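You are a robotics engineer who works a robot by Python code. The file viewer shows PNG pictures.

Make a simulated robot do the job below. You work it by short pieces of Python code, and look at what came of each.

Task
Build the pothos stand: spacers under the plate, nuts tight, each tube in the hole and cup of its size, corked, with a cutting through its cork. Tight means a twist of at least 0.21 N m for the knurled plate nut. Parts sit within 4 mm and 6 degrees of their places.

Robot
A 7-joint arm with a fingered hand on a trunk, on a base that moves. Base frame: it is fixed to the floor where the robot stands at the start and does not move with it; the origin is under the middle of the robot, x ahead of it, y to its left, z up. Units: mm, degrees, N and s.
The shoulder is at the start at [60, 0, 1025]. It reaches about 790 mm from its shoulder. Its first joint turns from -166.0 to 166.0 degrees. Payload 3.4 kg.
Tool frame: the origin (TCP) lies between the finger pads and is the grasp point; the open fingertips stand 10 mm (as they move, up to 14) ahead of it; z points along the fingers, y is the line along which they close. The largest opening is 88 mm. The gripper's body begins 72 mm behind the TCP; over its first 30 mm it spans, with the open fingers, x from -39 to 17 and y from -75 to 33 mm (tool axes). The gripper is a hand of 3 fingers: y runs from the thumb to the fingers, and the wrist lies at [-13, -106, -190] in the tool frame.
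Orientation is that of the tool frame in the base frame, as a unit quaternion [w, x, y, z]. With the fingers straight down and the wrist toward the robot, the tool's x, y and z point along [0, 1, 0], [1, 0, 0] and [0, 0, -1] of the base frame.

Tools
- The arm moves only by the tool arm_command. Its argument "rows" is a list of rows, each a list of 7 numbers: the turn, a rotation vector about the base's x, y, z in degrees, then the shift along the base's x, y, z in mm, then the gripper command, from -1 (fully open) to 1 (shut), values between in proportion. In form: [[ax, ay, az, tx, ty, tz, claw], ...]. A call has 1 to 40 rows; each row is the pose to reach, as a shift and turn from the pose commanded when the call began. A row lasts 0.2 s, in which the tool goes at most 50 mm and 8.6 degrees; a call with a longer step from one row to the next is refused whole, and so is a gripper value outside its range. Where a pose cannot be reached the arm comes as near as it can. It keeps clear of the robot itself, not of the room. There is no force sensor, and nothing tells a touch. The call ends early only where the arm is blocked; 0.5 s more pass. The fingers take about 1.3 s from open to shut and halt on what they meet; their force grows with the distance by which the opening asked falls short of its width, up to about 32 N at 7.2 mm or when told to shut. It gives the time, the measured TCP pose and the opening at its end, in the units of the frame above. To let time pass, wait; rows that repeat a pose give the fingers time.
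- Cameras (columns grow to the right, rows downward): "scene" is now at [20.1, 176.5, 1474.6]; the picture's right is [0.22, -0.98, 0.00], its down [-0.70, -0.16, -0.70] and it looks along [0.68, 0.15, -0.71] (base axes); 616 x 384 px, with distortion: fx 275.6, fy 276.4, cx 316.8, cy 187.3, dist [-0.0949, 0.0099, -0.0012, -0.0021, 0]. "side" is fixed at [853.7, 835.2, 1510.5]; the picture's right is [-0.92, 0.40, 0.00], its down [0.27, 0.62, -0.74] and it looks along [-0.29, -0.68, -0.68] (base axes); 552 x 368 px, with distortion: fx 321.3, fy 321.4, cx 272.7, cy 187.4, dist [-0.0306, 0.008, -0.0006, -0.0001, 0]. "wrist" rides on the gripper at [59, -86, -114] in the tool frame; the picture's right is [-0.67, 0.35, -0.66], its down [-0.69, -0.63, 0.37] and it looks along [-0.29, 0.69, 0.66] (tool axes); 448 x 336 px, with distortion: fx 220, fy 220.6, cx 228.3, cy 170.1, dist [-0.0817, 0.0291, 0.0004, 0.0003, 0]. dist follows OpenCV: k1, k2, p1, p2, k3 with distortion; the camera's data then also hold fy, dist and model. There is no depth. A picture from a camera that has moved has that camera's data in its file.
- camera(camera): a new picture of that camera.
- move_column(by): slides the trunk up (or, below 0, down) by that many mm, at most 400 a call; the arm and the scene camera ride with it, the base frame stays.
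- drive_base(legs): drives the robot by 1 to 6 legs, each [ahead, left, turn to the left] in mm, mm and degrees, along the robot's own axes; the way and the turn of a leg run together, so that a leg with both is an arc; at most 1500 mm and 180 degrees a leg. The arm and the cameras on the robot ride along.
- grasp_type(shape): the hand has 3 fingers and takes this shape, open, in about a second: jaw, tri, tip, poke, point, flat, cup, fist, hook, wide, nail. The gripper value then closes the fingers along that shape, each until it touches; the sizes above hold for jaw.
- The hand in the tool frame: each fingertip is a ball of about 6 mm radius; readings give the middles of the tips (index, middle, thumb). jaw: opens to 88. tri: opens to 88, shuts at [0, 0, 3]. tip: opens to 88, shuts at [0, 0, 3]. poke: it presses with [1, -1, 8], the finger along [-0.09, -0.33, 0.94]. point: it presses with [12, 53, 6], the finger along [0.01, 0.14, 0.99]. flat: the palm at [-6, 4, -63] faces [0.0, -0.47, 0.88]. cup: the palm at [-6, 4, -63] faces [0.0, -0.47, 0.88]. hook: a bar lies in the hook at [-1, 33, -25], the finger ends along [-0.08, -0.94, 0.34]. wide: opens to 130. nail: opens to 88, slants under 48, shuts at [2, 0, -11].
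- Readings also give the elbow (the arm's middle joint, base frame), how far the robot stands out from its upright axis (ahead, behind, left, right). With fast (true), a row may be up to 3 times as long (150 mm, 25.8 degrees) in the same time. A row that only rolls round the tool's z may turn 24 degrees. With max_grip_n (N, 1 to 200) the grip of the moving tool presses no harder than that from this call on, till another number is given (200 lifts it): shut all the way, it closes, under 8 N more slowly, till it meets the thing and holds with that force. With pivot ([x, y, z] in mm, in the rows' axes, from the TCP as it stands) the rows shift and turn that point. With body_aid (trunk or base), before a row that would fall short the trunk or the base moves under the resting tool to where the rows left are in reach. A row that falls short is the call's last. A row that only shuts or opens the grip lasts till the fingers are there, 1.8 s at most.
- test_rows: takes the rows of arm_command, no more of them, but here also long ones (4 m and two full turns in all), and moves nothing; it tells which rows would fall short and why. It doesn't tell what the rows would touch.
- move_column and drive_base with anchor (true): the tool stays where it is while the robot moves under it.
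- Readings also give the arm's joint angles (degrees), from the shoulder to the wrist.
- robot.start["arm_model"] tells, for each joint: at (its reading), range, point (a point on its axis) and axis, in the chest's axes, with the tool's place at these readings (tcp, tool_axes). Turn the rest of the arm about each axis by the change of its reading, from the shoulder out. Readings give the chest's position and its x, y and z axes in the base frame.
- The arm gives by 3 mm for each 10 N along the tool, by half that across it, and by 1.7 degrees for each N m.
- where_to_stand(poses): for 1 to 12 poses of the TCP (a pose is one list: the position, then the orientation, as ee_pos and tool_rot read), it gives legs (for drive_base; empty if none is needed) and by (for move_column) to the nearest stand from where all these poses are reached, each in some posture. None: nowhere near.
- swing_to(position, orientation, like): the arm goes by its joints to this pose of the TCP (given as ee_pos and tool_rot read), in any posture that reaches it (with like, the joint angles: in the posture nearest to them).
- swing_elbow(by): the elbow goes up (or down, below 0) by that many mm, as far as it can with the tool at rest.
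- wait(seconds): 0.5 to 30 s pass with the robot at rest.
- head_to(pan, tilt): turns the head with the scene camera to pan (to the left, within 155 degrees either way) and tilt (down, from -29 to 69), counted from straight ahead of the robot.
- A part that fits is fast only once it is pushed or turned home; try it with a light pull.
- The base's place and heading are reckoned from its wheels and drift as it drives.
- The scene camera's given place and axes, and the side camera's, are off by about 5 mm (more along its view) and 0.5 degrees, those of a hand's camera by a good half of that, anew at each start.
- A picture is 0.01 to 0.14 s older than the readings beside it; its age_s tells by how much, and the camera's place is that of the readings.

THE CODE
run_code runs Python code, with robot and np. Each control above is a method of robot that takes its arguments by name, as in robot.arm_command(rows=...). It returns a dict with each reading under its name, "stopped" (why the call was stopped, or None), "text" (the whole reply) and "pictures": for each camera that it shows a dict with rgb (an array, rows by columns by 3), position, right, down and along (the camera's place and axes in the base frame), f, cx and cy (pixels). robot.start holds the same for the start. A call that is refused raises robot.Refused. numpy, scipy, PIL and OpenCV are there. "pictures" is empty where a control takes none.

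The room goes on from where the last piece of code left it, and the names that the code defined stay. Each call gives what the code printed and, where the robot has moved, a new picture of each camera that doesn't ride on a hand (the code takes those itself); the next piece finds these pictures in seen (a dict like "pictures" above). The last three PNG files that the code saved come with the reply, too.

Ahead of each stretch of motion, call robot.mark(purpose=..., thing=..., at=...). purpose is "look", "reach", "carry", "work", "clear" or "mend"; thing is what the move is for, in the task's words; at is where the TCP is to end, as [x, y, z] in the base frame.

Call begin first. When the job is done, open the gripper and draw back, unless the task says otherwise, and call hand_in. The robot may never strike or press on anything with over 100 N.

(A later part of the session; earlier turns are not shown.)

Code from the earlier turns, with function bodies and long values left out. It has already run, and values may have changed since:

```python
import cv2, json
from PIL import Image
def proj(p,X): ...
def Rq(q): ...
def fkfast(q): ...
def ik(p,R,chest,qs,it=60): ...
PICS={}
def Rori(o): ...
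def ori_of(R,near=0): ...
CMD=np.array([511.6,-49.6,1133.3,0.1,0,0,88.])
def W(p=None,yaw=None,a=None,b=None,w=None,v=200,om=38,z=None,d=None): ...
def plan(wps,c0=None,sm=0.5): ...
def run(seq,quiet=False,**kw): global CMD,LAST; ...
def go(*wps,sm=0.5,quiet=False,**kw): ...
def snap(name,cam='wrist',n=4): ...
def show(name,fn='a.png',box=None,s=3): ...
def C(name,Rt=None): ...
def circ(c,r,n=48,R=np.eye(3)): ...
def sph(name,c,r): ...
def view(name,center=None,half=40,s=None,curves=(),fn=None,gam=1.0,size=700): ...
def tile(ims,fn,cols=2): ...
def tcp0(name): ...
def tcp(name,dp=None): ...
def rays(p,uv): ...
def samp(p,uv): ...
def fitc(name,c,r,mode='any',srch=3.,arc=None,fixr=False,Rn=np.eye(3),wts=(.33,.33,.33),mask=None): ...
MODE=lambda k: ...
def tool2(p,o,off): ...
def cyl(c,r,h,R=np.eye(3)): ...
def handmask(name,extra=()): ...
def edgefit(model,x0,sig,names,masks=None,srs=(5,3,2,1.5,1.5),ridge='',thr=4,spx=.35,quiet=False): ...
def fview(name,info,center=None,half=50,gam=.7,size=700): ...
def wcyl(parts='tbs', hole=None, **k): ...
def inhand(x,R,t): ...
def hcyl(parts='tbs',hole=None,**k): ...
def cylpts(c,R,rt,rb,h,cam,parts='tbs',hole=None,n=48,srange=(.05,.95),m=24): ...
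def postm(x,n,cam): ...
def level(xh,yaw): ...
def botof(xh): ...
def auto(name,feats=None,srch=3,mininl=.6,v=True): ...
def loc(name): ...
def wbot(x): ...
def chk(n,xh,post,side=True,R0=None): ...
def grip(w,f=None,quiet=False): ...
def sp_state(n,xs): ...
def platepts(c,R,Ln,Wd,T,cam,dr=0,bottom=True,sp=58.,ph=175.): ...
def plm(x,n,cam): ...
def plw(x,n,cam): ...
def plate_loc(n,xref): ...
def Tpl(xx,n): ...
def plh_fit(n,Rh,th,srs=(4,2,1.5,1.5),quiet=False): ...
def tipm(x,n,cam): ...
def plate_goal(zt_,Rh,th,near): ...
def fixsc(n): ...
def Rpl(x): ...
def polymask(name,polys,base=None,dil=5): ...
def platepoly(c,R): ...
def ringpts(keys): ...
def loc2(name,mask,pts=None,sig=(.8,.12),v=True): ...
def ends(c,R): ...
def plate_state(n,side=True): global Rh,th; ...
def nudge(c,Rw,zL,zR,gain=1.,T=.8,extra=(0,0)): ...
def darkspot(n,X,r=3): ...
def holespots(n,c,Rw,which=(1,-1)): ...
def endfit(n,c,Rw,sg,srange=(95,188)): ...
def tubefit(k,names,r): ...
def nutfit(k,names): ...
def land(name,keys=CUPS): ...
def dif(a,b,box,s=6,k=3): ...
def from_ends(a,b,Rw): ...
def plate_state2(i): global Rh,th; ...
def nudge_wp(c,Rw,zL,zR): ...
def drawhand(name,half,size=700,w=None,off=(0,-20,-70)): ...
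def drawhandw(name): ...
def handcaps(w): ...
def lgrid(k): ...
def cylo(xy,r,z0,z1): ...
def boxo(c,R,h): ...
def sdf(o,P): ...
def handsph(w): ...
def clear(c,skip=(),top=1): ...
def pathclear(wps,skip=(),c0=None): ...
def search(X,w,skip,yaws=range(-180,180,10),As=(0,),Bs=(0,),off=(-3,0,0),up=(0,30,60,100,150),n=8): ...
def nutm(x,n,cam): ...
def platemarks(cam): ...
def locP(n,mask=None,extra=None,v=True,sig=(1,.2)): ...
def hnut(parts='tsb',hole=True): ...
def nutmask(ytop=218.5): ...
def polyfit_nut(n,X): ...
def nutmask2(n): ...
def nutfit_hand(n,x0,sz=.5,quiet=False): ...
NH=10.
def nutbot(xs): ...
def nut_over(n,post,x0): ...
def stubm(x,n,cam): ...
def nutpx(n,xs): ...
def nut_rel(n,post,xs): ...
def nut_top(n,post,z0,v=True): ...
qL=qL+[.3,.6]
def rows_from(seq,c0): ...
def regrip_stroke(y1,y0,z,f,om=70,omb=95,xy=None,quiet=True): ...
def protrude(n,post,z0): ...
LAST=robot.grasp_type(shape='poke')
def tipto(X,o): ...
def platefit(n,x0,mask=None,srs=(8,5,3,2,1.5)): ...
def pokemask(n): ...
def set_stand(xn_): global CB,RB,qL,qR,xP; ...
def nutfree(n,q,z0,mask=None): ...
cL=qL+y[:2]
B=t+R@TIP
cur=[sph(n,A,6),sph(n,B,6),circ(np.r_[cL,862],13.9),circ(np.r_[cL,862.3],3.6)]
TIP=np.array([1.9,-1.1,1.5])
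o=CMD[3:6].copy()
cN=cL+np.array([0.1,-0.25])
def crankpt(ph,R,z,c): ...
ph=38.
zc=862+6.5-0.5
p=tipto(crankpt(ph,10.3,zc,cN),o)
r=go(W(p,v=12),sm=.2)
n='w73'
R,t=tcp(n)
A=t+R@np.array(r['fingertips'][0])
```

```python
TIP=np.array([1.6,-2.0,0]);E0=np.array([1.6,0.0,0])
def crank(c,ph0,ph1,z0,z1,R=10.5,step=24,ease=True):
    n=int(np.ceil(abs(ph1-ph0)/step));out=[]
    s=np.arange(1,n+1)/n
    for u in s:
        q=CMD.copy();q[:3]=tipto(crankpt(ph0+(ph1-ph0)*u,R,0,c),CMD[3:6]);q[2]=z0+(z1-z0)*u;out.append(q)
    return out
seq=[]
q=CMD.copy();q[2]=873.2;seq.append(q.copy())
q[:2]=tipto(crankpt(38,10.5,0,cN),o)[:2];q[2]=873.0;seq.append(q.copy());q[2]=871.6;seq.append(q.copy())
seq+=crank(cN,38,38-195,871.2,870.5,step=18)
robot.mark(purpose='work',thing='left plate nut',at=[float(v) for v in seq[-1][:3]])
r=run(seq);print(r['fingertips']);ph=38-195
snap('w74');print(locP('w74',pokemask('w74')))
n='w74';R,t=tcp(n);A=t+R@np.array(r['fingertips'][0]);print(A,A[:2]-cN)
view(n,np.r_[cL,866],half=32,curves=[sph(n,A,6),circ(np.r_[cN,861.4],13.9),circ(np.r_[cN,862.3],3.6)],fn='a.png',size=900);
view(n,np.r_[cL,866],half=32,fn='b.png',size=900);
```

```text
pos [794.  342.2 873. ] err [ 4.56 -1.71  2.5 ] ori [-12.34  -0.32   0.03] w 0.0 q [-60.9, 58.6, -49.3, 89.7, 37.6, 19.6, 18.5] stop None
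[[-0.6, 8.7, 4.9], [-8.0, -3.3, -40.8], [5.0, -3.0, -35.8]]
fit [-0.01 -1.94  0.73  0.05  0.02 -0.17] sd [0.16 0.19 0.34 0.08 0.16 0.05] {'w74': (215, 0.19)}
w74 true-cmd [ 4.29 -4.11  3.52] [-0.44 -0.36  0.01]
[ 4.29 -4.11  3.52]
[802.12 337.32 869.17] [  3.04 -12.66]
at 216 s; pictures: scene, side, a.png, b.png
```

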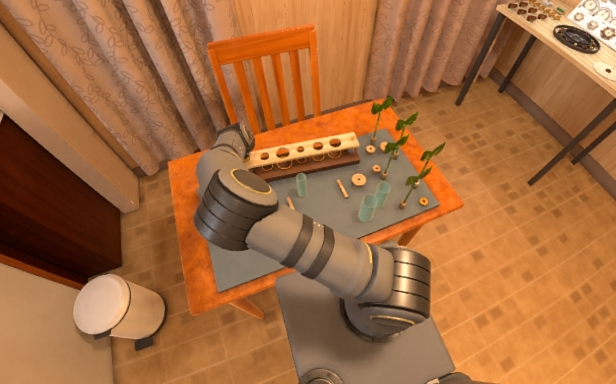

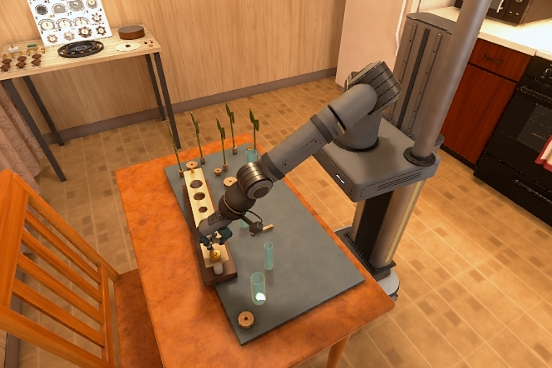

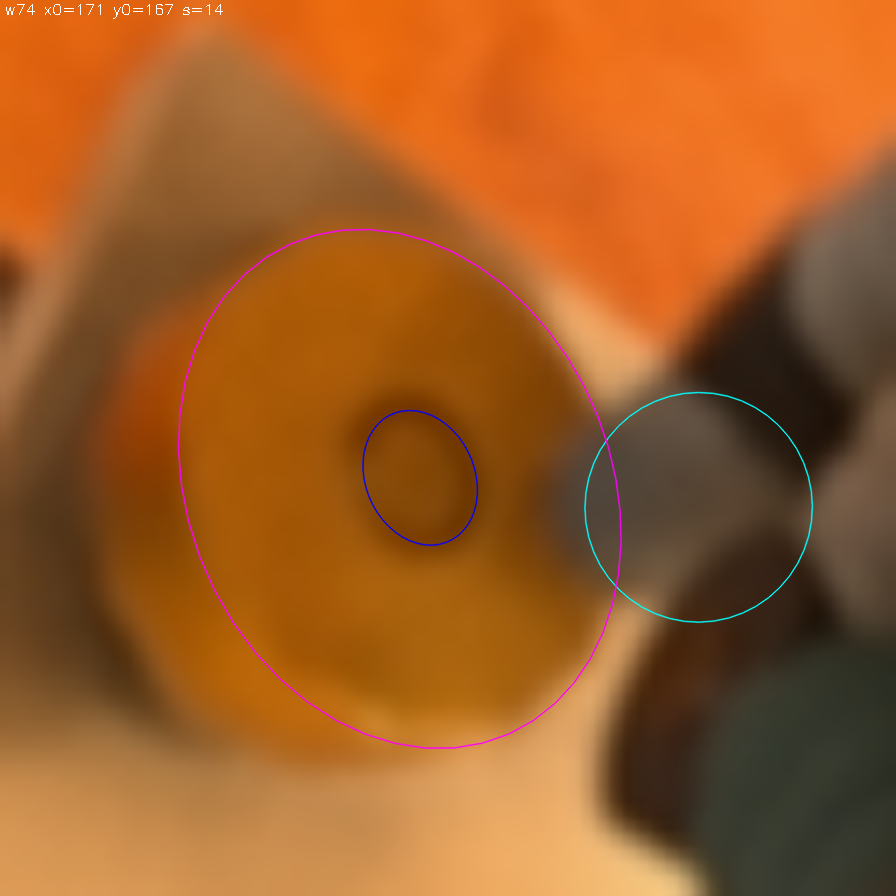

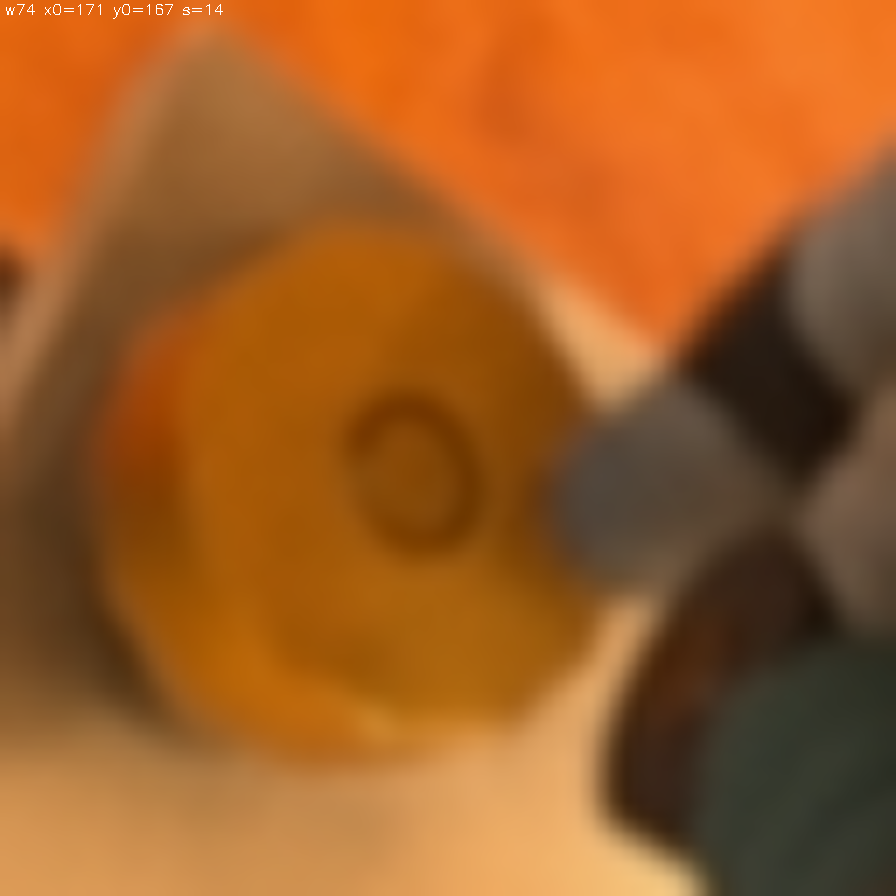

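```python
snap('sd74','side')
a=view('sd72',np.r_[cL,830],half=40,size=480);b=view('sd74',np.r_[cL,830],half=40,size=480)
Image.fromarray(np.hstack([a,b])).save('a.png')
show('w74','b.png',None,2)
r=robot.wait(seconds=0.5) if False else None
```

```text
at 216 s; pictures: a.png, b.png
```

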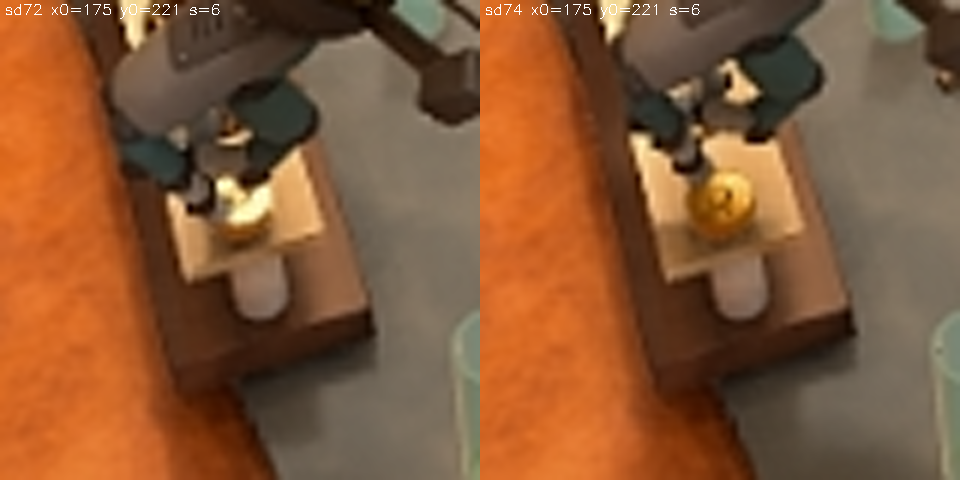

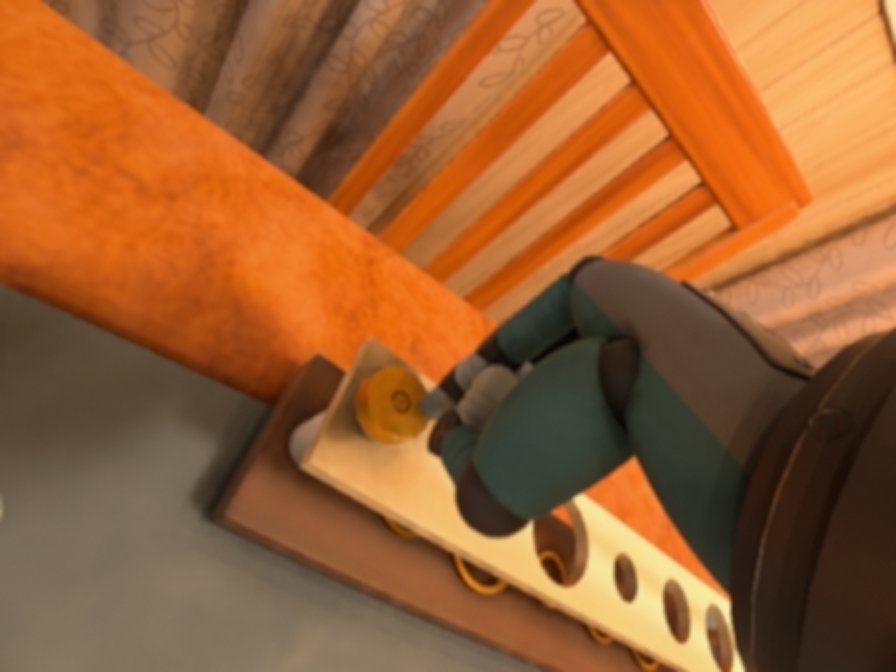

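```python
import linecache
tile([view('w48',[683.7,151.3,768],30,size=480,gam=.8),view('w53',[652,142,768],30,size=480,gam=.8),view('w52',[652,142,768],20,size=480,gam=.8),view('w74',np.r_[cL,856],36,size=480,gam=.8)],'a.png')
tile([view('w64',(216,212),40,size=480,gam=.8),view('w65',(216,212),40,size=480,gam=.8),view('w66',(216,212),40,size=480,gam=.8),view('w67',np.r_[qL,858],40,size=480,gam=.8)],'b.png')
tile([view('sd74',np.r_[cL,852],14,size=480,gam=.8),view('sd67',np.r_[cL,852],14,size=480,gam=.8),view('w68',np.r_[cL,852],30,size=480,gam=.8),view('w70',np.r_[cL,852],36,size=480,gam=.8)],'c.png')
print(NH)
```

```text
10.0
at 216 s; pictures: a.png, b.png, c.png
```

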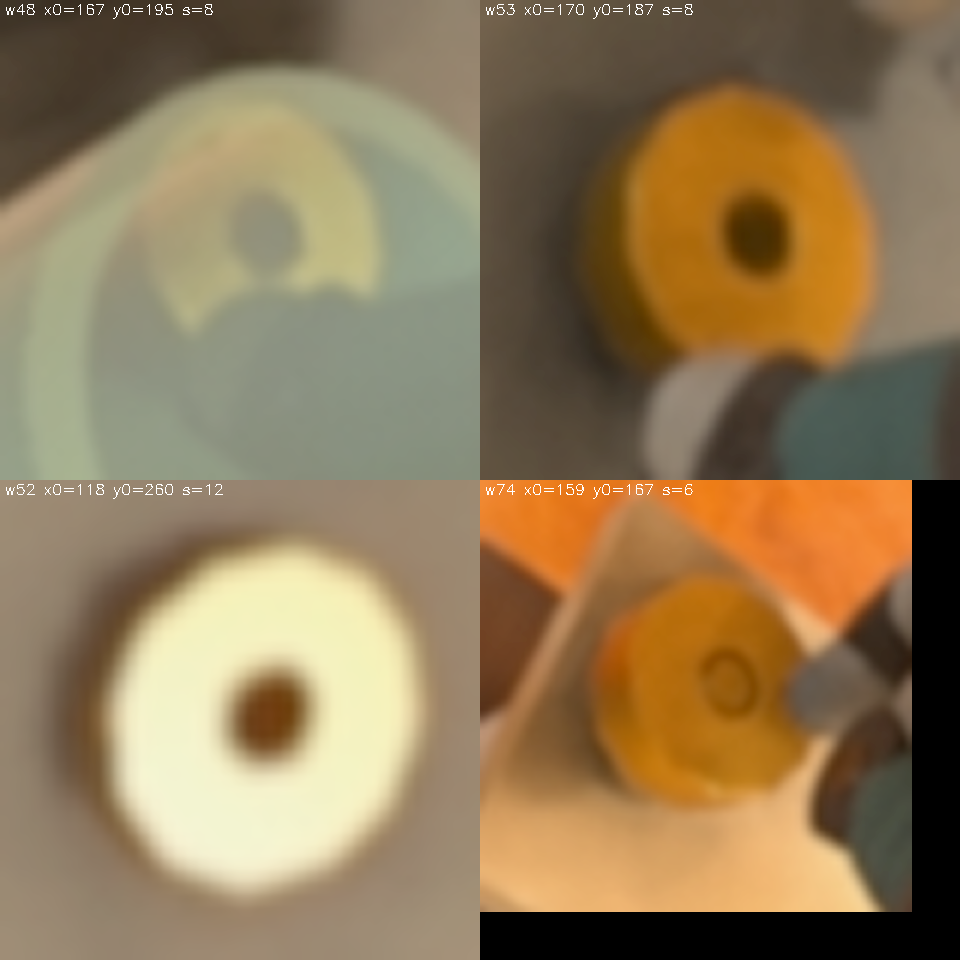

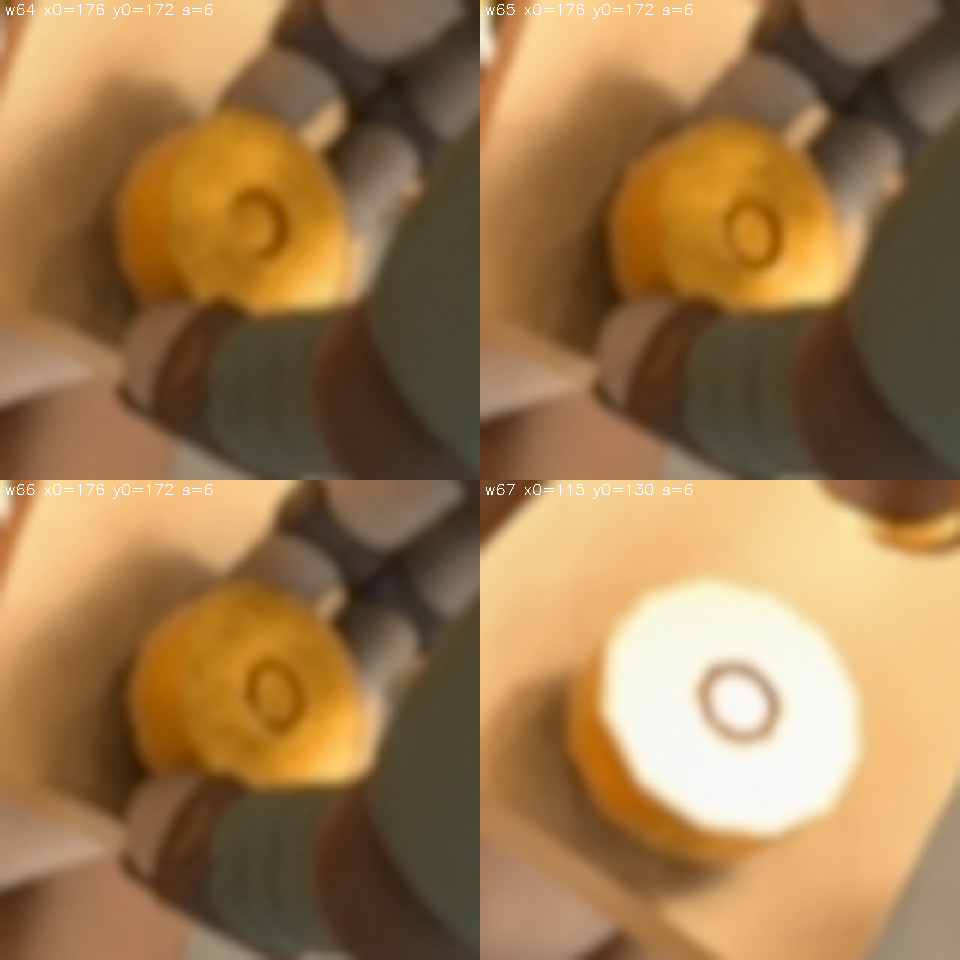

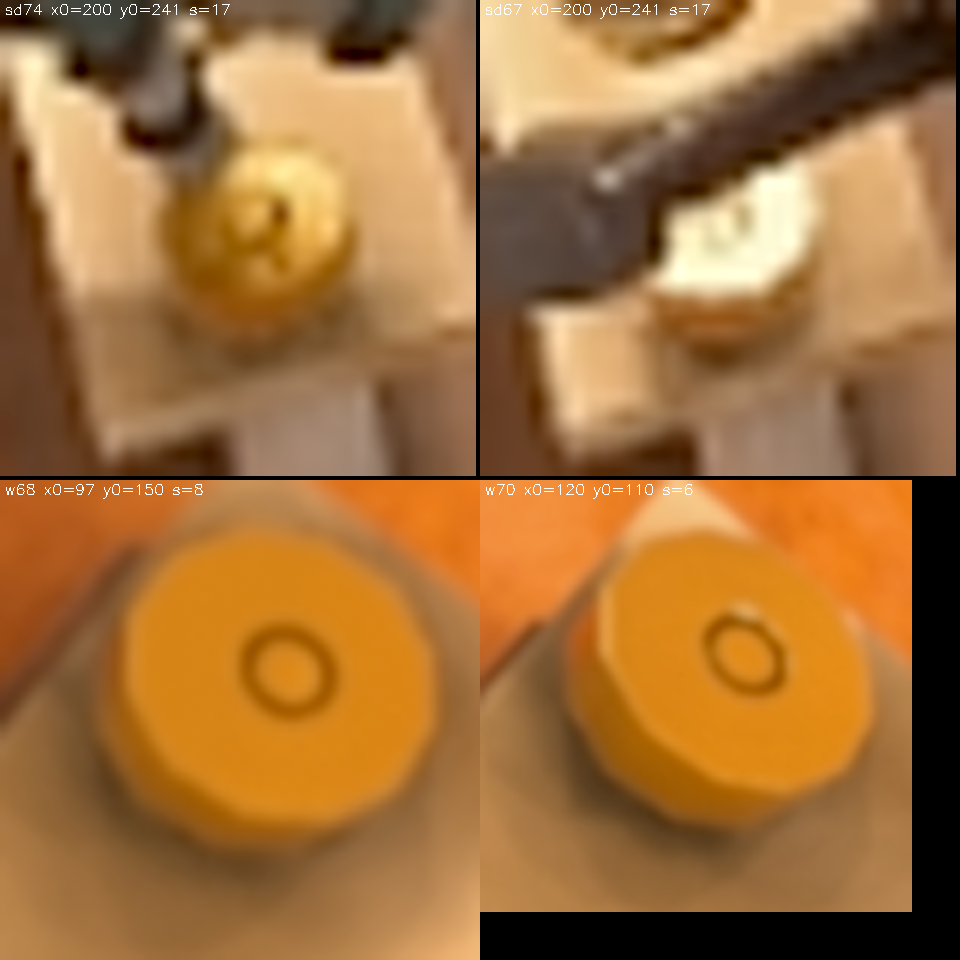

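```python
chest=np.array(LAST['chest position']);qn=np.array(LAST['joint angles'])
print(np.array(fkfast(qn)[1])+chest,LAST['ee_pos'])
def sweep(xy,z,y0,y1,q,a=0,b=0,st=5,pr=3):
    ys=np.arange(y0,y1+np.sign(y1-y0)*.1,np.sign(y1-y0)*st);out=[]
    for i,y in enumerate(ys):
        qq,e=ik(np.r_[xy,z],Rori([y,a,b]),chest,q);rate=np.abs(qq-q).max()/st;q=qq;out.append(q)
        if i%pr==0:print(int(y),q.round(0),'rate %.1f e %.1f'%(rate,e))
    return q
print('left new');q=sweep(cN,860,-12,120,qn);q=sweep(cN,860,120,-130,q)
for k in('w61','w64','w65','w66','w67'):print(k,PICS[k]['joint angles'],np.array(PICS[k]['ee_pos'])-PICS[k]['cmd'][:3],PICS[k]['fingertips'])
```

```text
[792.92 342.59 872.67] [794.0, 342.2, 873.0]
left new
-12 [-60.  62. -49.  86.  38.  21.  20.] rate 0.7 e 0.0
3 [-46.  52. -31.  90.  36.  11.  -4.] rate 1.6 e 0.0
18 [-25.  47.  -8.  90.  30.   7. -25.] rate 1.5 e 0.0
33 [ -8.  49.  11.  88.  24.  10. -43.] rate 1.1 e 0.0
48 [  3.  53.  23.  83.  18.  18. -58.] rate 0.9 e 0.0
63 [  7.  59.  29.  75.  14.  30. -70.] rate 0.8 e 0.0
78 [  8.  65.  31.  64.  10.  44. -81.] rate 1.0 e 0.0
93 [  5.  73.  33.  48.   7.  60. -91.] rate 1.2 e 0.0
108 [  -6.   89.   33.   14.    3.   85. -100.] rate 3.6 e 1.7
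120 [  -6.   86.   28.   18.    7.   88. -110.] rate 0.5 e 18.8
105 [  -3.   82.   26.   26.   11.   78. -100.] rate 2.0 e 0.0
90 [  3.  70.  26.  52.  14.  57. -92.] rate 1.2 e 0.0
75 [  5.  62.  25.  66.  18.  42. -83.] rate 1.0 e 0.0
60 [  4.  56.  23.  76.  22.  28. -72.] rate 0.9 e 0.0
45 [ -1.  52.  18.  84.  26.  17. -60.] rate 0.9 e 0.0
30 [-12.  48.   6.  88.  31.   9. -44.] rate 1.1 e 0.0
15 [-31.  48. -14.  90.  37.   8. -25.] rate 1.5 e 0.0
0 [-51.  54. -37.  89.  42.  13.  -3.] rate 1.6 e 0.0
-15 [-63.  66. -54.  85.  44.  24.  21.] rate 1.6 e 0.0
-30 [-67.  75. -64.  78.  43.  38.  42.] rate 1.4 e 0.0
-45 [-66.  82. -70.  68.  41.  52.  61.] rate 1.2 e 0.0
-60 [-60.  86. -73.  55.  40.  67.  78.] rate 1.1 e 0.0
-75 [-49.  90. -75.  34.  40.  84.  96.] rate 1.7 e 0.0
-90 [-40.  93. -77.  17.  44.  97. 112.] rate 2.3 e 14.7
-105 [-38.  94. -88.  16.  59. 103. 124.] rate 1.2 e 34.2
-120 [-33.  86. -34.  17.  12. 104. 142.] rate 5.1 e 50.9
w61 [-40.6, 40.0, -19.2, 105.7, 12.0, -0.9, 7.1] [ 0.79  0.86 -1.46] [[4.4, 16.7, 3.3], [-8.8, 15.0, 4.0], [0.3, -17.7, 1.9]]
w64 [-49.6, 87.1, -66.1, 34.7, 35.5, 97.1, 118.8] [0.29 0.76 1.54] [[5.8, 16.1, 2.7], [-9.6, 13.7, 3.2], [0.3, -17.7, 1.9]]
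w65 [-49.8, 88.0, -68.3, 34.9, 37.9, 97.1, 118.0] [1.29 1.46 0.1 ] [[5.2, 16.1, 3.3], [-8.9, 14.6, 3.3], [0.1, -18.6, 1.7]]
w66 [-49.2, 88.5, -68.1, 33.1, 37.6, 97.9, 119.0] [ 0.9  2.5 -2. ] [[5.2, 15.9, 2.8], [-9.0, 13.3, 3.3], [0.3, -16.7, 2.0]]
w67 [-49.9, 88.7, -68.9, 34.5, 38.6, 97.1, 118.3] [0.4 1.8 0.8] [[5.6, 2.1, 4.8], [-9.3, 3.6, 3.3], [-2.5, -1.3, 2.2]]
at 216 s; pictures: none, as the robot has not moved
```

```python
def unwrap(n,c,z,half=18,s=14):
    g=np.arange(-half*s,half*s)/s;X,Y=np.meshgrid(g,-g);P=np.c_[c[0]+X.ravel(),c[1]+Y.ravel(),np.full(X.size,z)]
    p=C(n);u=proj(p,P).astype(np.float32);im=cv2.remap(p['rgb'],u[:,0].reshape(X.shape),u[:,1].reshape(X.shape),cv2.INTER_CUBIC)
    cv2.putText(im,n,(4,14),0,.5,(255,255,255),1);return im
tile([unwrap(n,cN,862) for n in('w70','w72','w73','w74')],'a.png')
```

```text
at 216 s; pictures: a.png
```

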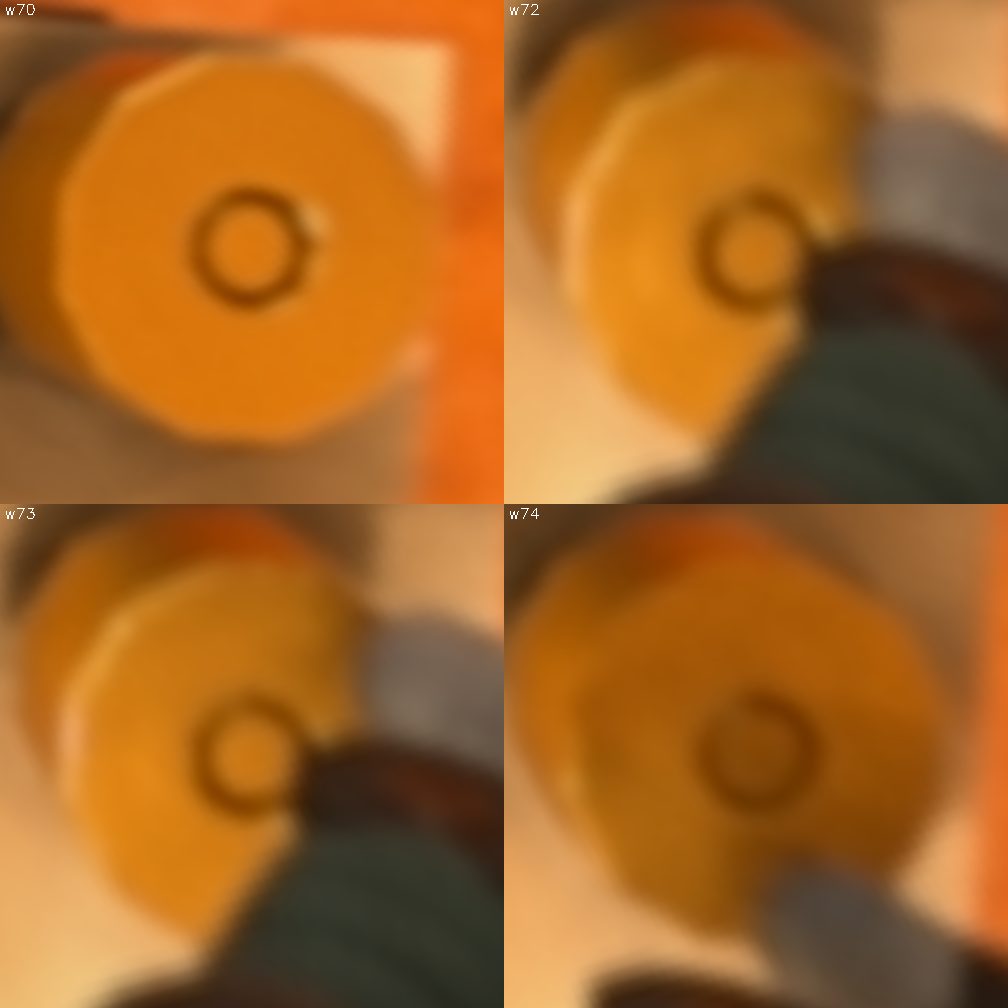

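```python
robot.mark(purpose='clear',thing='left plate nut',at=[797,348,886])
r=go(W(d=[5,-2.5,6],v=25),W([797,348,886],v=40),sm=.2);print(r['fingertips'])
LAST=robot.grasp_type(shape='jaw');CMD[6]=88;print(LAST['fingertips'],LAST['ee_pos'])
o=[85,0,0];pN=tool2(np.r_[cN,0],o,[-.5,-.5,0])[:2]-[1.0,0.]
robot.mark(purpose='reach',thing='left plate nut',at=[float(pN[0]),float(pN[1]),868.])
print(pathclear([W([*pN,880],yaw=70,w=48,om=42),W([*pN,868],yaw=85,w=42,v=30)],skip=('postL',)))
r=go(W([*pN,880],yaw=70,w=48,om=42),W([*pN,868],yaw=85,w=42,v=30),max_grip_n=8);print(r['fingertips'])
snap('w75');n='w75';print(locP(n));y,ii=nutfree(n,cN,862,nutmask2(n));R,t=tcp(n);print('nut in tool',R.T@(np.r_[cN+y[:2],y[2]]-t))
tile([fview(n,ii,(216,212),50),view(n,(224,168),165)],'a.png')
```

```text
pos [796.1 348.6 884.7] err [-0.9  0.6 -1.3] ori [-12.02   0.07  -0.09] w 0.0 q [-61.0, 58.5, -50.3, 87.4, 36.8, 22.6, 19.3] stop None
[[3.4, -3.2, 0.8], [-8.0, -3.3, -40.8], [4.4, -2.6, -33.8]]
[[5.3, 46.5, 2.5], [-9.8, 47.2, 2.7], [-0.4, -47.0, 2.0]] [796.4, 348.4, 884.7]
((10.8, 'plate', 6), array([798., 351., 868.,  85.,   0.,   0.,  42.]))
pos [799.2 353.6 866. ] err [ 1.57  3.07 -2.  ] ori [84.84 -0.02 -0.34] w 41.4 q [2.9, 65.7, 24.9, 57.7, 17.4, 52.0, -88.8] stop None
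[[5.0, 27.5, 4.1], [-10.4, 27.5, 3.6], [-0.5, -27.5, 3.1]]
fit [ 0.43 -1.73  0.5   0.08 -0.03 -0.28] sd [0.22 0.1  0.28 0.18 0.18 0.16] {'w75': (67, 0.28)}
w75 true-cmd [ 2.13  0.59 -1.09] [-0.44 -0.06 -0.36]
[ 2.13  0.59 -1.09]
fit [  0.18   1.11 860.95] sd [0.2  0.24 0.38] {'w75': (78, 0.4)}
nut in tool [ 0.53 -0.08  5.96]
at 222 s; pictures: scene, side, a.png
```

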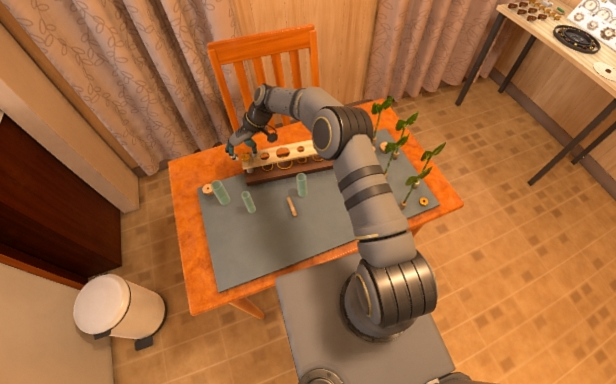

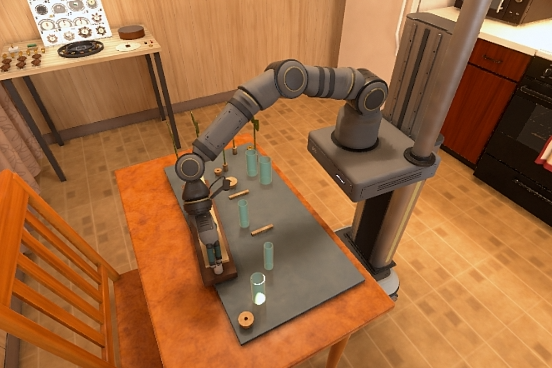

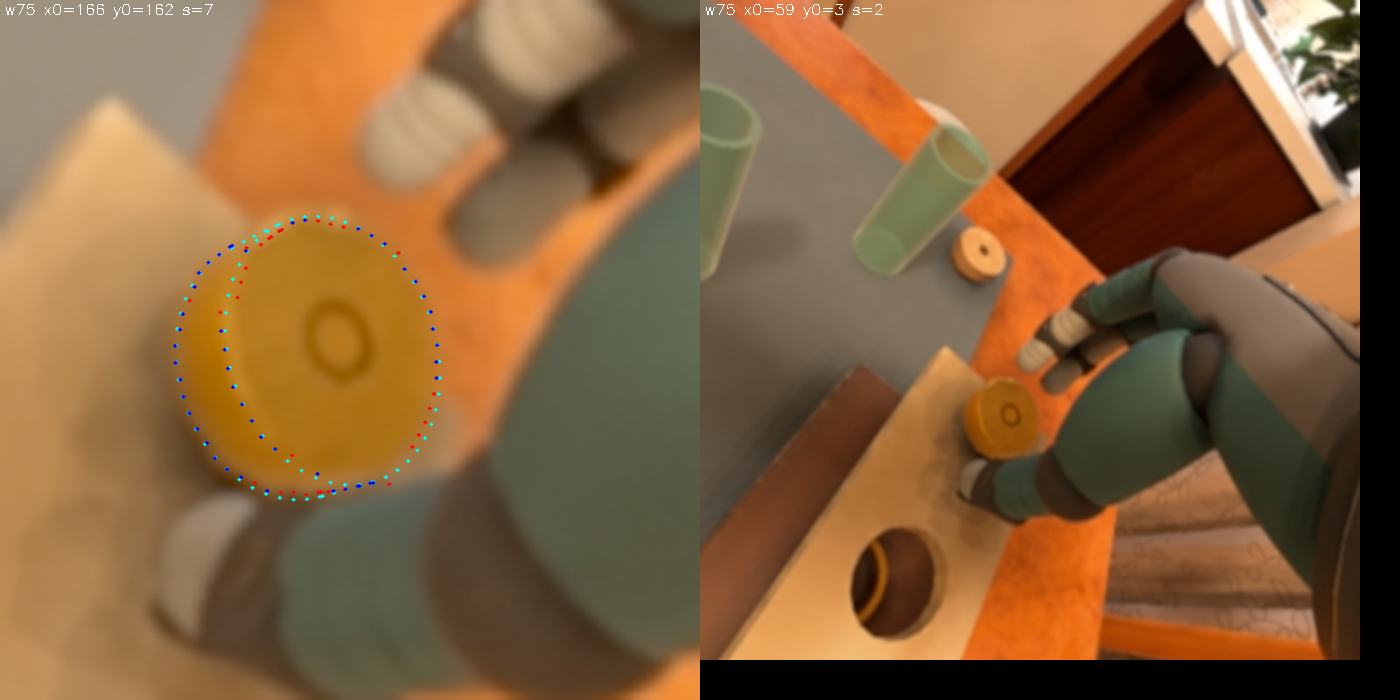

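```python
def tipoff(ft=None):
    ft=np.array(LAST['fingertips'] if ft is None else ft);P=ft[:,:2]
    A=np.c_[2*P,np.ones(3)];s=np.linalg.solve(A,(P**2).sum(1));return np.r_[s[:2],np.sqrt(s[2]+s[:2]@s[:2])].round(1)
for k in('w61','w64','w65','w66'):print(k,tipoff(PICS[k]['fingertips']))
def nutloc(n,c,z0):
    R,t=tcp0(n);m=lambda y,nn,cam:cylpts(y[:3],np.eye(3),13.85,13.85,8.7,cam,'tsb',m=5)
    y,ii=edgefit(m,np.r_[c,z0],[2,2,.8],[n],masks={n:nutmask2(n)},srs=(5,3,2,1.5),thr=3,quiet=True);R,t=tcp(n);return R.T@(y-t),ii
robot.mark(purpose='work',thing='left plate nut',at=[798.3,350.7,861.])
A0=np.array([796.6,350.5]);A1=np.array([798.3,350.7])
go(W([*A0,861.6],w=36,v=20),sm=.2,quiet=True)
r=grip(0,8);print(tipoff())
assert 18<r['grip_width']<26
r=go(W([*A1,861.1],yaw=-60,om=42),sm=.4);print(r['fingertips'],tipoff(),r['clock'])
snap('w76',n=2);n='w76';print(locP(n,nutmask2(n)));y,ii=nutfree(n,cN,860.5,nutmask2(n));R,t=tcp(n);print('nut in tool',R.T@(np.r_[cN+y[:2],y[2]]-t))
tile([fview(n,ii,(216,212),40),view(n,(224,168),165)],'a.png')
```

```text
w61 [-0.1 -0.2 17.5]
w64 [ 0.5 -0.4 17.3]
w65 [-0.1 -0.8 17.8]
w66 [ 0.8 -0.1 16.6]
grip 17.2 [[5.7, 15.7, 3.9], [-9.7, 14.8, 3.6], [0.4, -18.1, 3.2]]
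[-1.1 -0.6 17.6]
Traceback (most recent call last):
  File "code106", line 13, in <module>
    assert 18<r['grip_width']<26
           ^^^^^^^^^^^^^^^^^^^^^
AssertionError
at 224 s; pictures: scene, side
```

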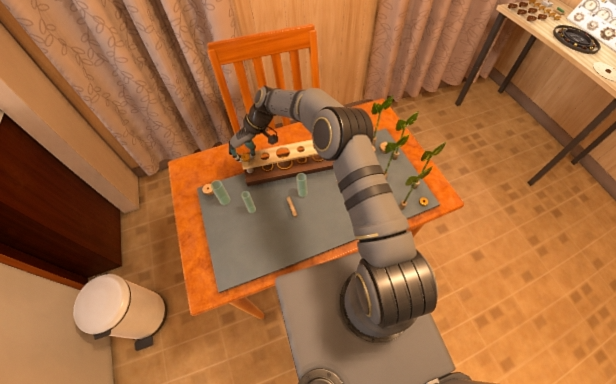

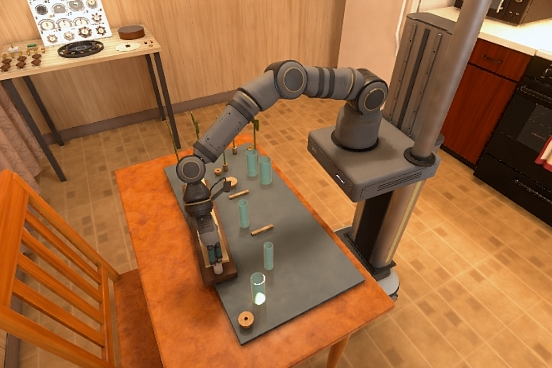

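```python
r=go(W([*A1,861.1],yaw=-60,om=42),sm=.4);print(r['fingertips'],tipoff(),r['clock'])
snap('w76',n=2);n='w76';print(locP(n,nutmask2(n)));y,ii=nutfree(n,cN,860.5,nutmask2(n));R,t=tcp(n);print('nut in tool',R.T@(np.r_[cN+y[:2],y[2]]-t))
tile([fview(n,ii,(216,212),40),view(n,(224,168),165)],'a.png')
```

```text
pos [799.4 352.5 861.6] err [1.1 1.8 0.5] ori [-59.98  -0.39   0.13] w 16.5 q [-60.0, 85.7, -71.6, 54.7, 38.1, 66.4, 79.4] stop None
[[6.7, 15.1, 3.1], [-10.4, 14.4, 2.9], [-1.1, -18.0, 2.6]] [-1.2 -0.5 17.5] 228.9
fit [ 0.21  0.37 -1.39  0.06  0.02 -0.01] sd [0.18 0.58 0.65 0.19 0.2  0.19] {'w76': (28, 0.56)}
w76 true-cmd [ 1.19  1.5  -1.19] [ 0.02 -0.29  0.17]
[ 1.19  1.5  -1.19]
fit [ -0.27   0.95 858.87] sd [0.08 0.37 0.42] {'w76': (53, 0.25)}
nut in tool [-1.21  0.75  1.05]
at 229 s; pictures: scene, side, a.png
```

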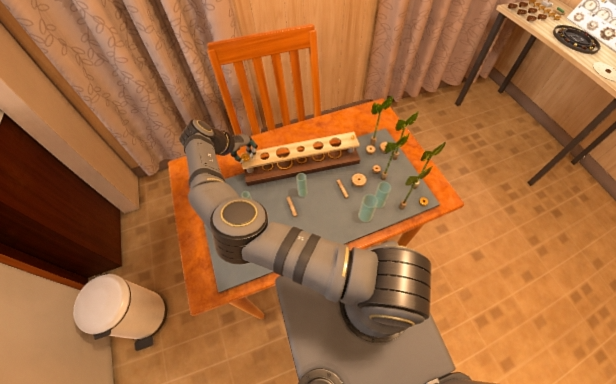

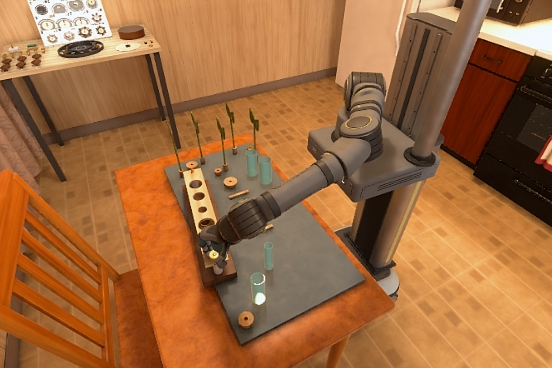

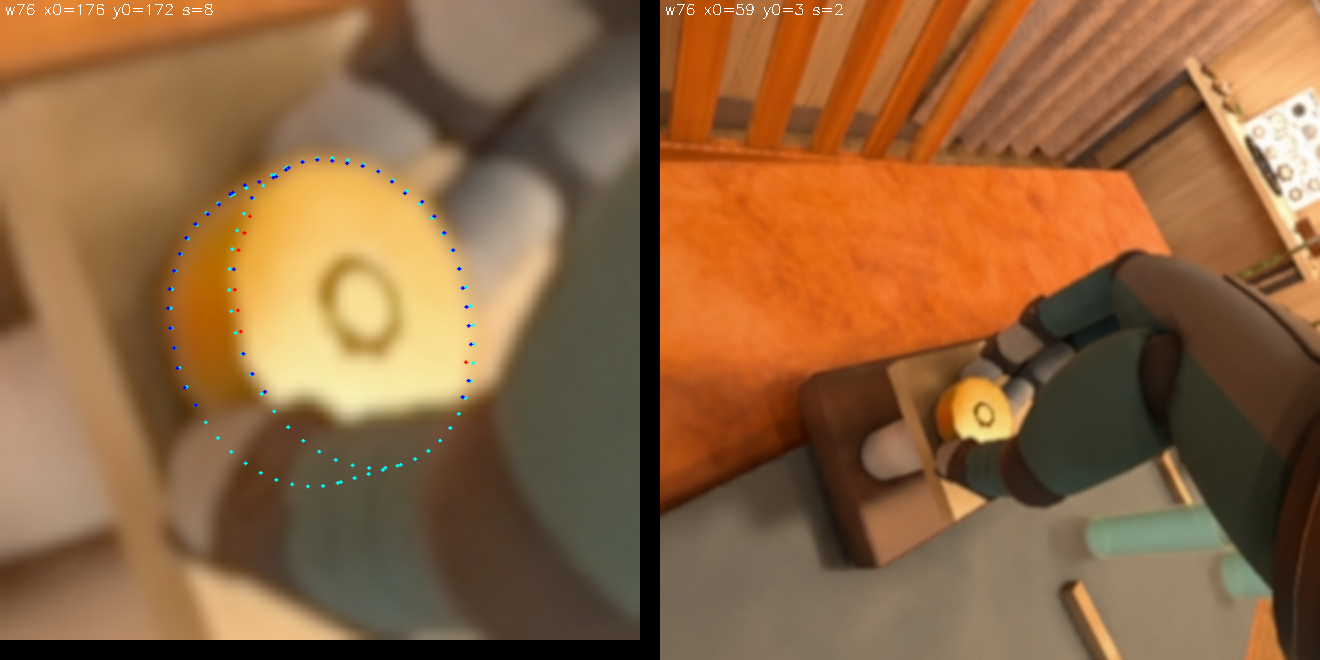

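```python
def nutview(n,c,z0,mask=None):
    m=lambda y,nn,cam:cylpts(y[:3],np.eye(3),13.85,13.85,8.7,cam,'tsb',m=5)
    y,ii=edgefit(m,np.r_[c,z0],[2,2,.6],[n],masks={n:mask or nutmask2(n)},srs=(5,3,2,1.5),thr=3,quiet=True)
    p=C(n);d=(y-p['position']);d2=d[:2]/np.linalg.norm(d[:2]);half=17;s=14
    g=np.arange(-half*s,half*s)/s;X,Y=np.meshgrid(g,-g);e=np.array([d2[1],-d2[0]])
    P=np.c_[y[:2]+X.ravel()[:,None]*e+Y.ravel()[:,None]*d2,np.full(X.size,y[2])]
    u=proj(p,P).astype(np.float32);im=cv2.remap(p['rgb'],u[:,0].reshape(X.shape),u[:,1].reshape(X.shape),cv2.INTER_CUBIC)
    cv2.circle(im,(half*s,half*s),int(13.85*s),(0,255,255),1);cv2.drawMarker(im,(half*s,half*s),(0,0,255),cv2.MARKER_CROSS,8)
    for k in range(-4,10):cv2.line(im,(half*s-75,half*s-k*s),(half*s-(68 if k%2 else 62),half*s-k*s),(0,0,255),1)
    cv2.putText(im,n+' %.1f'%y[2],(4,14),0,.5,(255,255,255),1);return im
tile([nutview('w64',[748,350],863.7),nutview('w66',[748,350],862.5),nutview('w70',cN,862,handmask('w70')),nutview('w74',cN,861.5,pokemask('w74')),nutview('w75',cN,861),nutview('w76',cN,860)],'a.png',3)
```

```text
at 229 s; pictures: a.png
```

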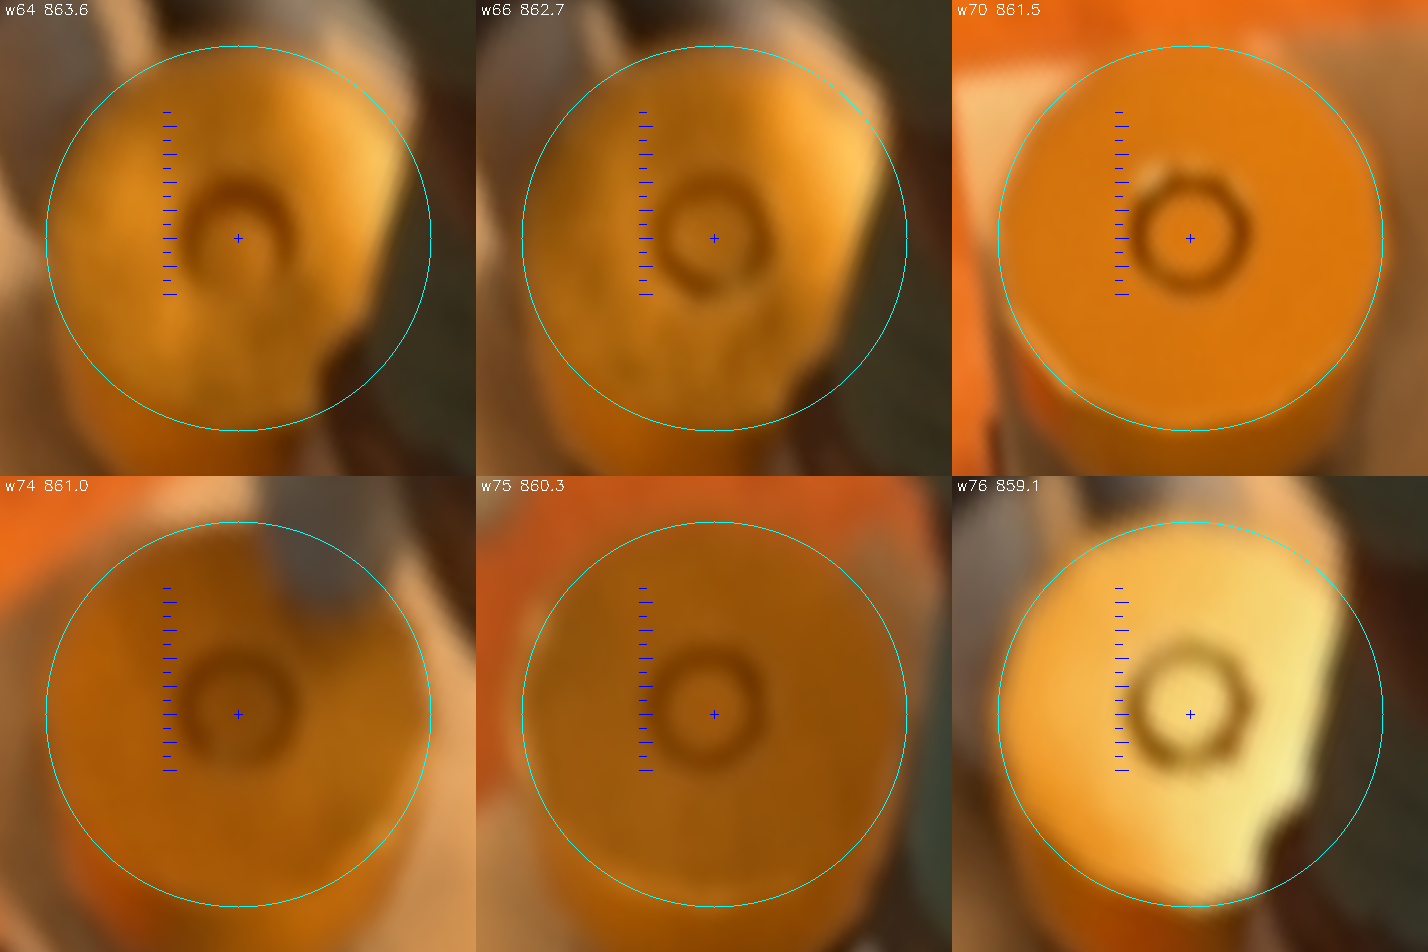

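```python
def nutphase(n,c,z0,mask=None,v=True):
    mask=mask or nutmask2(n)
    m=lambda y,nn,cam:cylpts(y[:3],np.eye(3),13.85,13.85,8.7,cam,'tsb',m=5)
    y,ii=edgefit(m,np.r_[c,z0],[2,2,.6],[n],masks={n:mask},srs=(5,3,2,1.5),thr=3,quiet=True)
    p=C(n);d=y-p['position'];az=np.arctan2(d[1],d[0]);th=np.radians(np.arange(0,360,1.5));far=np.cos(th-az)>0.15;near=np.cos(th-az)<-0.25
    out=[];rr=np.arange(11.8,16,.05);dd=np.c_[np.cos(th),np.sin(th),0*th];res=[]
    for sel,dz in((far,0),(near,-8.7),(near,0)):
        c3=y+[0,0,dz];I=samp(p,proj(p,(c3+dd[:,None]*rr[None,:,None]).reshape(-1,3))).reshape(len(th),len(rr),3)
        E=np.linalg.norm(I[:,12:]-I[:,:-12],axis=2);E2=np.clip(E-.7*E.max(1,keepdims=True),0,None);rad=(E2*rr[6:-6]).sum(1)/E2.sum(1)
        ok=sel&mask(proj(p,c3+14*dd))&(E.max(1)>6)&(np.abs(rad-13.85)<1.1)
        if ok.sum()<25:res.append(None);continue
        t=th[ok];A=np.c_[np.cos(12*t),np.sin(12*t),np.ones_like(t),np.cos(t),np.sin(t),np.cos(2*t),np.sin(2*t),np.cos(3*t),np.sin(3*t)];w=np.minimum(E.max(1)[ok],30)/30
        s=np.linalg.lstsq(A*w[:,None],rad[ok]*w,rcond=1e-4)[0];z=s[0]+1j*s[1];res.append((round(float(np.degrees(np.angle(z))/12%30),1),round(float(abs(z)),2),int(ok.sum())));out.append(z*w.sum())
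    ph=np.degrees(np.angle(sum(out)))/12%30
    if v:print(n,'corner %.1f'%ph,res,'z %.1f'%y[2])
    return ph
for n,z,mk_ in(('w67',862,handmask),('w68',862,handmask),('w70',862,handmask),('w72',862,pokemask),('w74',861.5,pokemask),('w75',861,nutmask2),('w76',860,nutmask2)):nutphase(n,cN,z,mk_(n))
for n,z in(('w61',866),('w62',864.4),('w64',863.7),('w65',863),('w66',862.5)):nutphase(n,[748,350],z)
```

```text
w67 corner 11.3 [(11.9, 0.16, 109), (10.0, 0.17, 83), (11.6, 0.17, 101)] z 860.6
w68 corner 12.0 [(13.1, 0.14, 108), (11.3, 0.18, 71), (11.7, 0.18, 100)] z 861.7
w70 corner 11.5 [(11.0, 0.12, 87), (12.3, 0.15, 95), (11.2, 0.17, 96)] z 861.5
w72 corner 10.7 [None, (10.0, 0.23, 101), (11.5, 0.21, 73)] z 861.7
w74 corner 16.2 [(27.5, 0.11, 39), (16.1, 0.15, 98), (15.8, 0.42, 72)] z 861.0
w75 corner 25.3 [(25.2, 0.05, 102), (2.0, 0.06, 95), (22.9, 0.2, 74)] z 860.3
w76 corner 24.0 [(18.0, 0.14, 84), (28.7, 0.12, 58), (25.5, 0.25, 64)] z 859.1
w61 corner 25.7 [(26.1, 0.24, 86), (28.5, 0.28, 43), (20.1, 0.13, 51)] z 866.2
w62 corner 23.7 [(25.6, 0.23, 84), (18.0, 0.19, 50), (22.8, 0.13, 54)] z 864.3
w64 corner 12.3 [(7.2, 0.1, 76), (10.9, 0.16, 56), (23.4, 0.52, 33)] z 863.6
w65 corner 14.7 [(8.2, 0.14, 68), (13.7, 0.09, 55), (18.7, 0.34, 48)] z 863.2
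w66 corner 16.4 [(2.5, 0.03, 70), (18.3, 0.16, 55), (12.5, 0.21, 33)] z 862.7
at 229 s; pictures: none, as the robot has not moved
```

```python
def held(lim=2.5):
    t=tipoff()
    if not(15.5<t[2]<19.5 and abs(t[0]+.7)<lim and abs(t[1])<3.5):raise RuntimeError('bad grip %s %s'%(t,LAST['fingertips']))
    return t
def stroke(A0,A1,y1,y0,z,dz=.5,f=8,om=42,omb=60,pic=None,wo=48):
    t0=LAST['clock'];c=CMD.copy();c[6]=wo;seq=[c.copy()]
    ym=y1-.2*(y1-c[3])
    seq+=list(plan([W([*(c[:2]+.8*(A0-c[:2])),z],yaw=ym,om=omb),W([*A0,z],yaw=y1,om=omb*.8,w=37)],c,sm=.4));run(seq,quiet=True)
    e0=np.array(LAST['ee_pos'])-CMD[:3]
    if pic:snap(pic+'o',n=1)
    grip(0,f,quiet=True);a=held();
    if pic:snap(pic+'c',n=1)
    go(W([*A1,z-dz],yaw=y0,om=om),sm=.4,quiet=True);b=tipoff()
    print('stroke: err',e0.round(1),'tips',a,'->',b,'err',(np.array(LAST['ee_pos'])-CMD[:3]).round(1),'yaw err %.2f'%(ori_of(Rq(LAST['tool_rot']),y0)[0]-y0),np.array(LAST['fingertips'])[:,0],'t %.1f'%(LAST['clock']-t0))
    if pic:snap(pic,n=1)
    held(3)
robot.mark(purpose='work',thing='left plate nut',at=[798.3,350.7,860.])
A0=np.array([796.9,350.5])
stroke(A0,A1,88,-62,860.9,pic='w77')
stroke(A0,A1,88,-62,860.4,pic='w78')
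tile([nutview(n,cN,860) for n in('w77o','w77c','w77','w78o','w78c','w78')],'a.png',3)
```

```text
stroke: err [ 0.6  0.7 -1.4] tips [-0.6  0.8 17.8] -> [ 0.6  0.2 17.3] err [-0.4  2.1 -1. ] yaw err -0.35 [ 5.2 -8.8 -0.5] t 10.8
stroke: err [1.  0.9 0.4] tips [-0.6  0.2 17.8] -> [ 0.1  1.2 16.9] err [ 0.5  2.2 -0.1] yaw err 0.24 [ 4.4 -9.8 -0.5] t 11.0
at 251 s; pictures: scene, side, a.png
```

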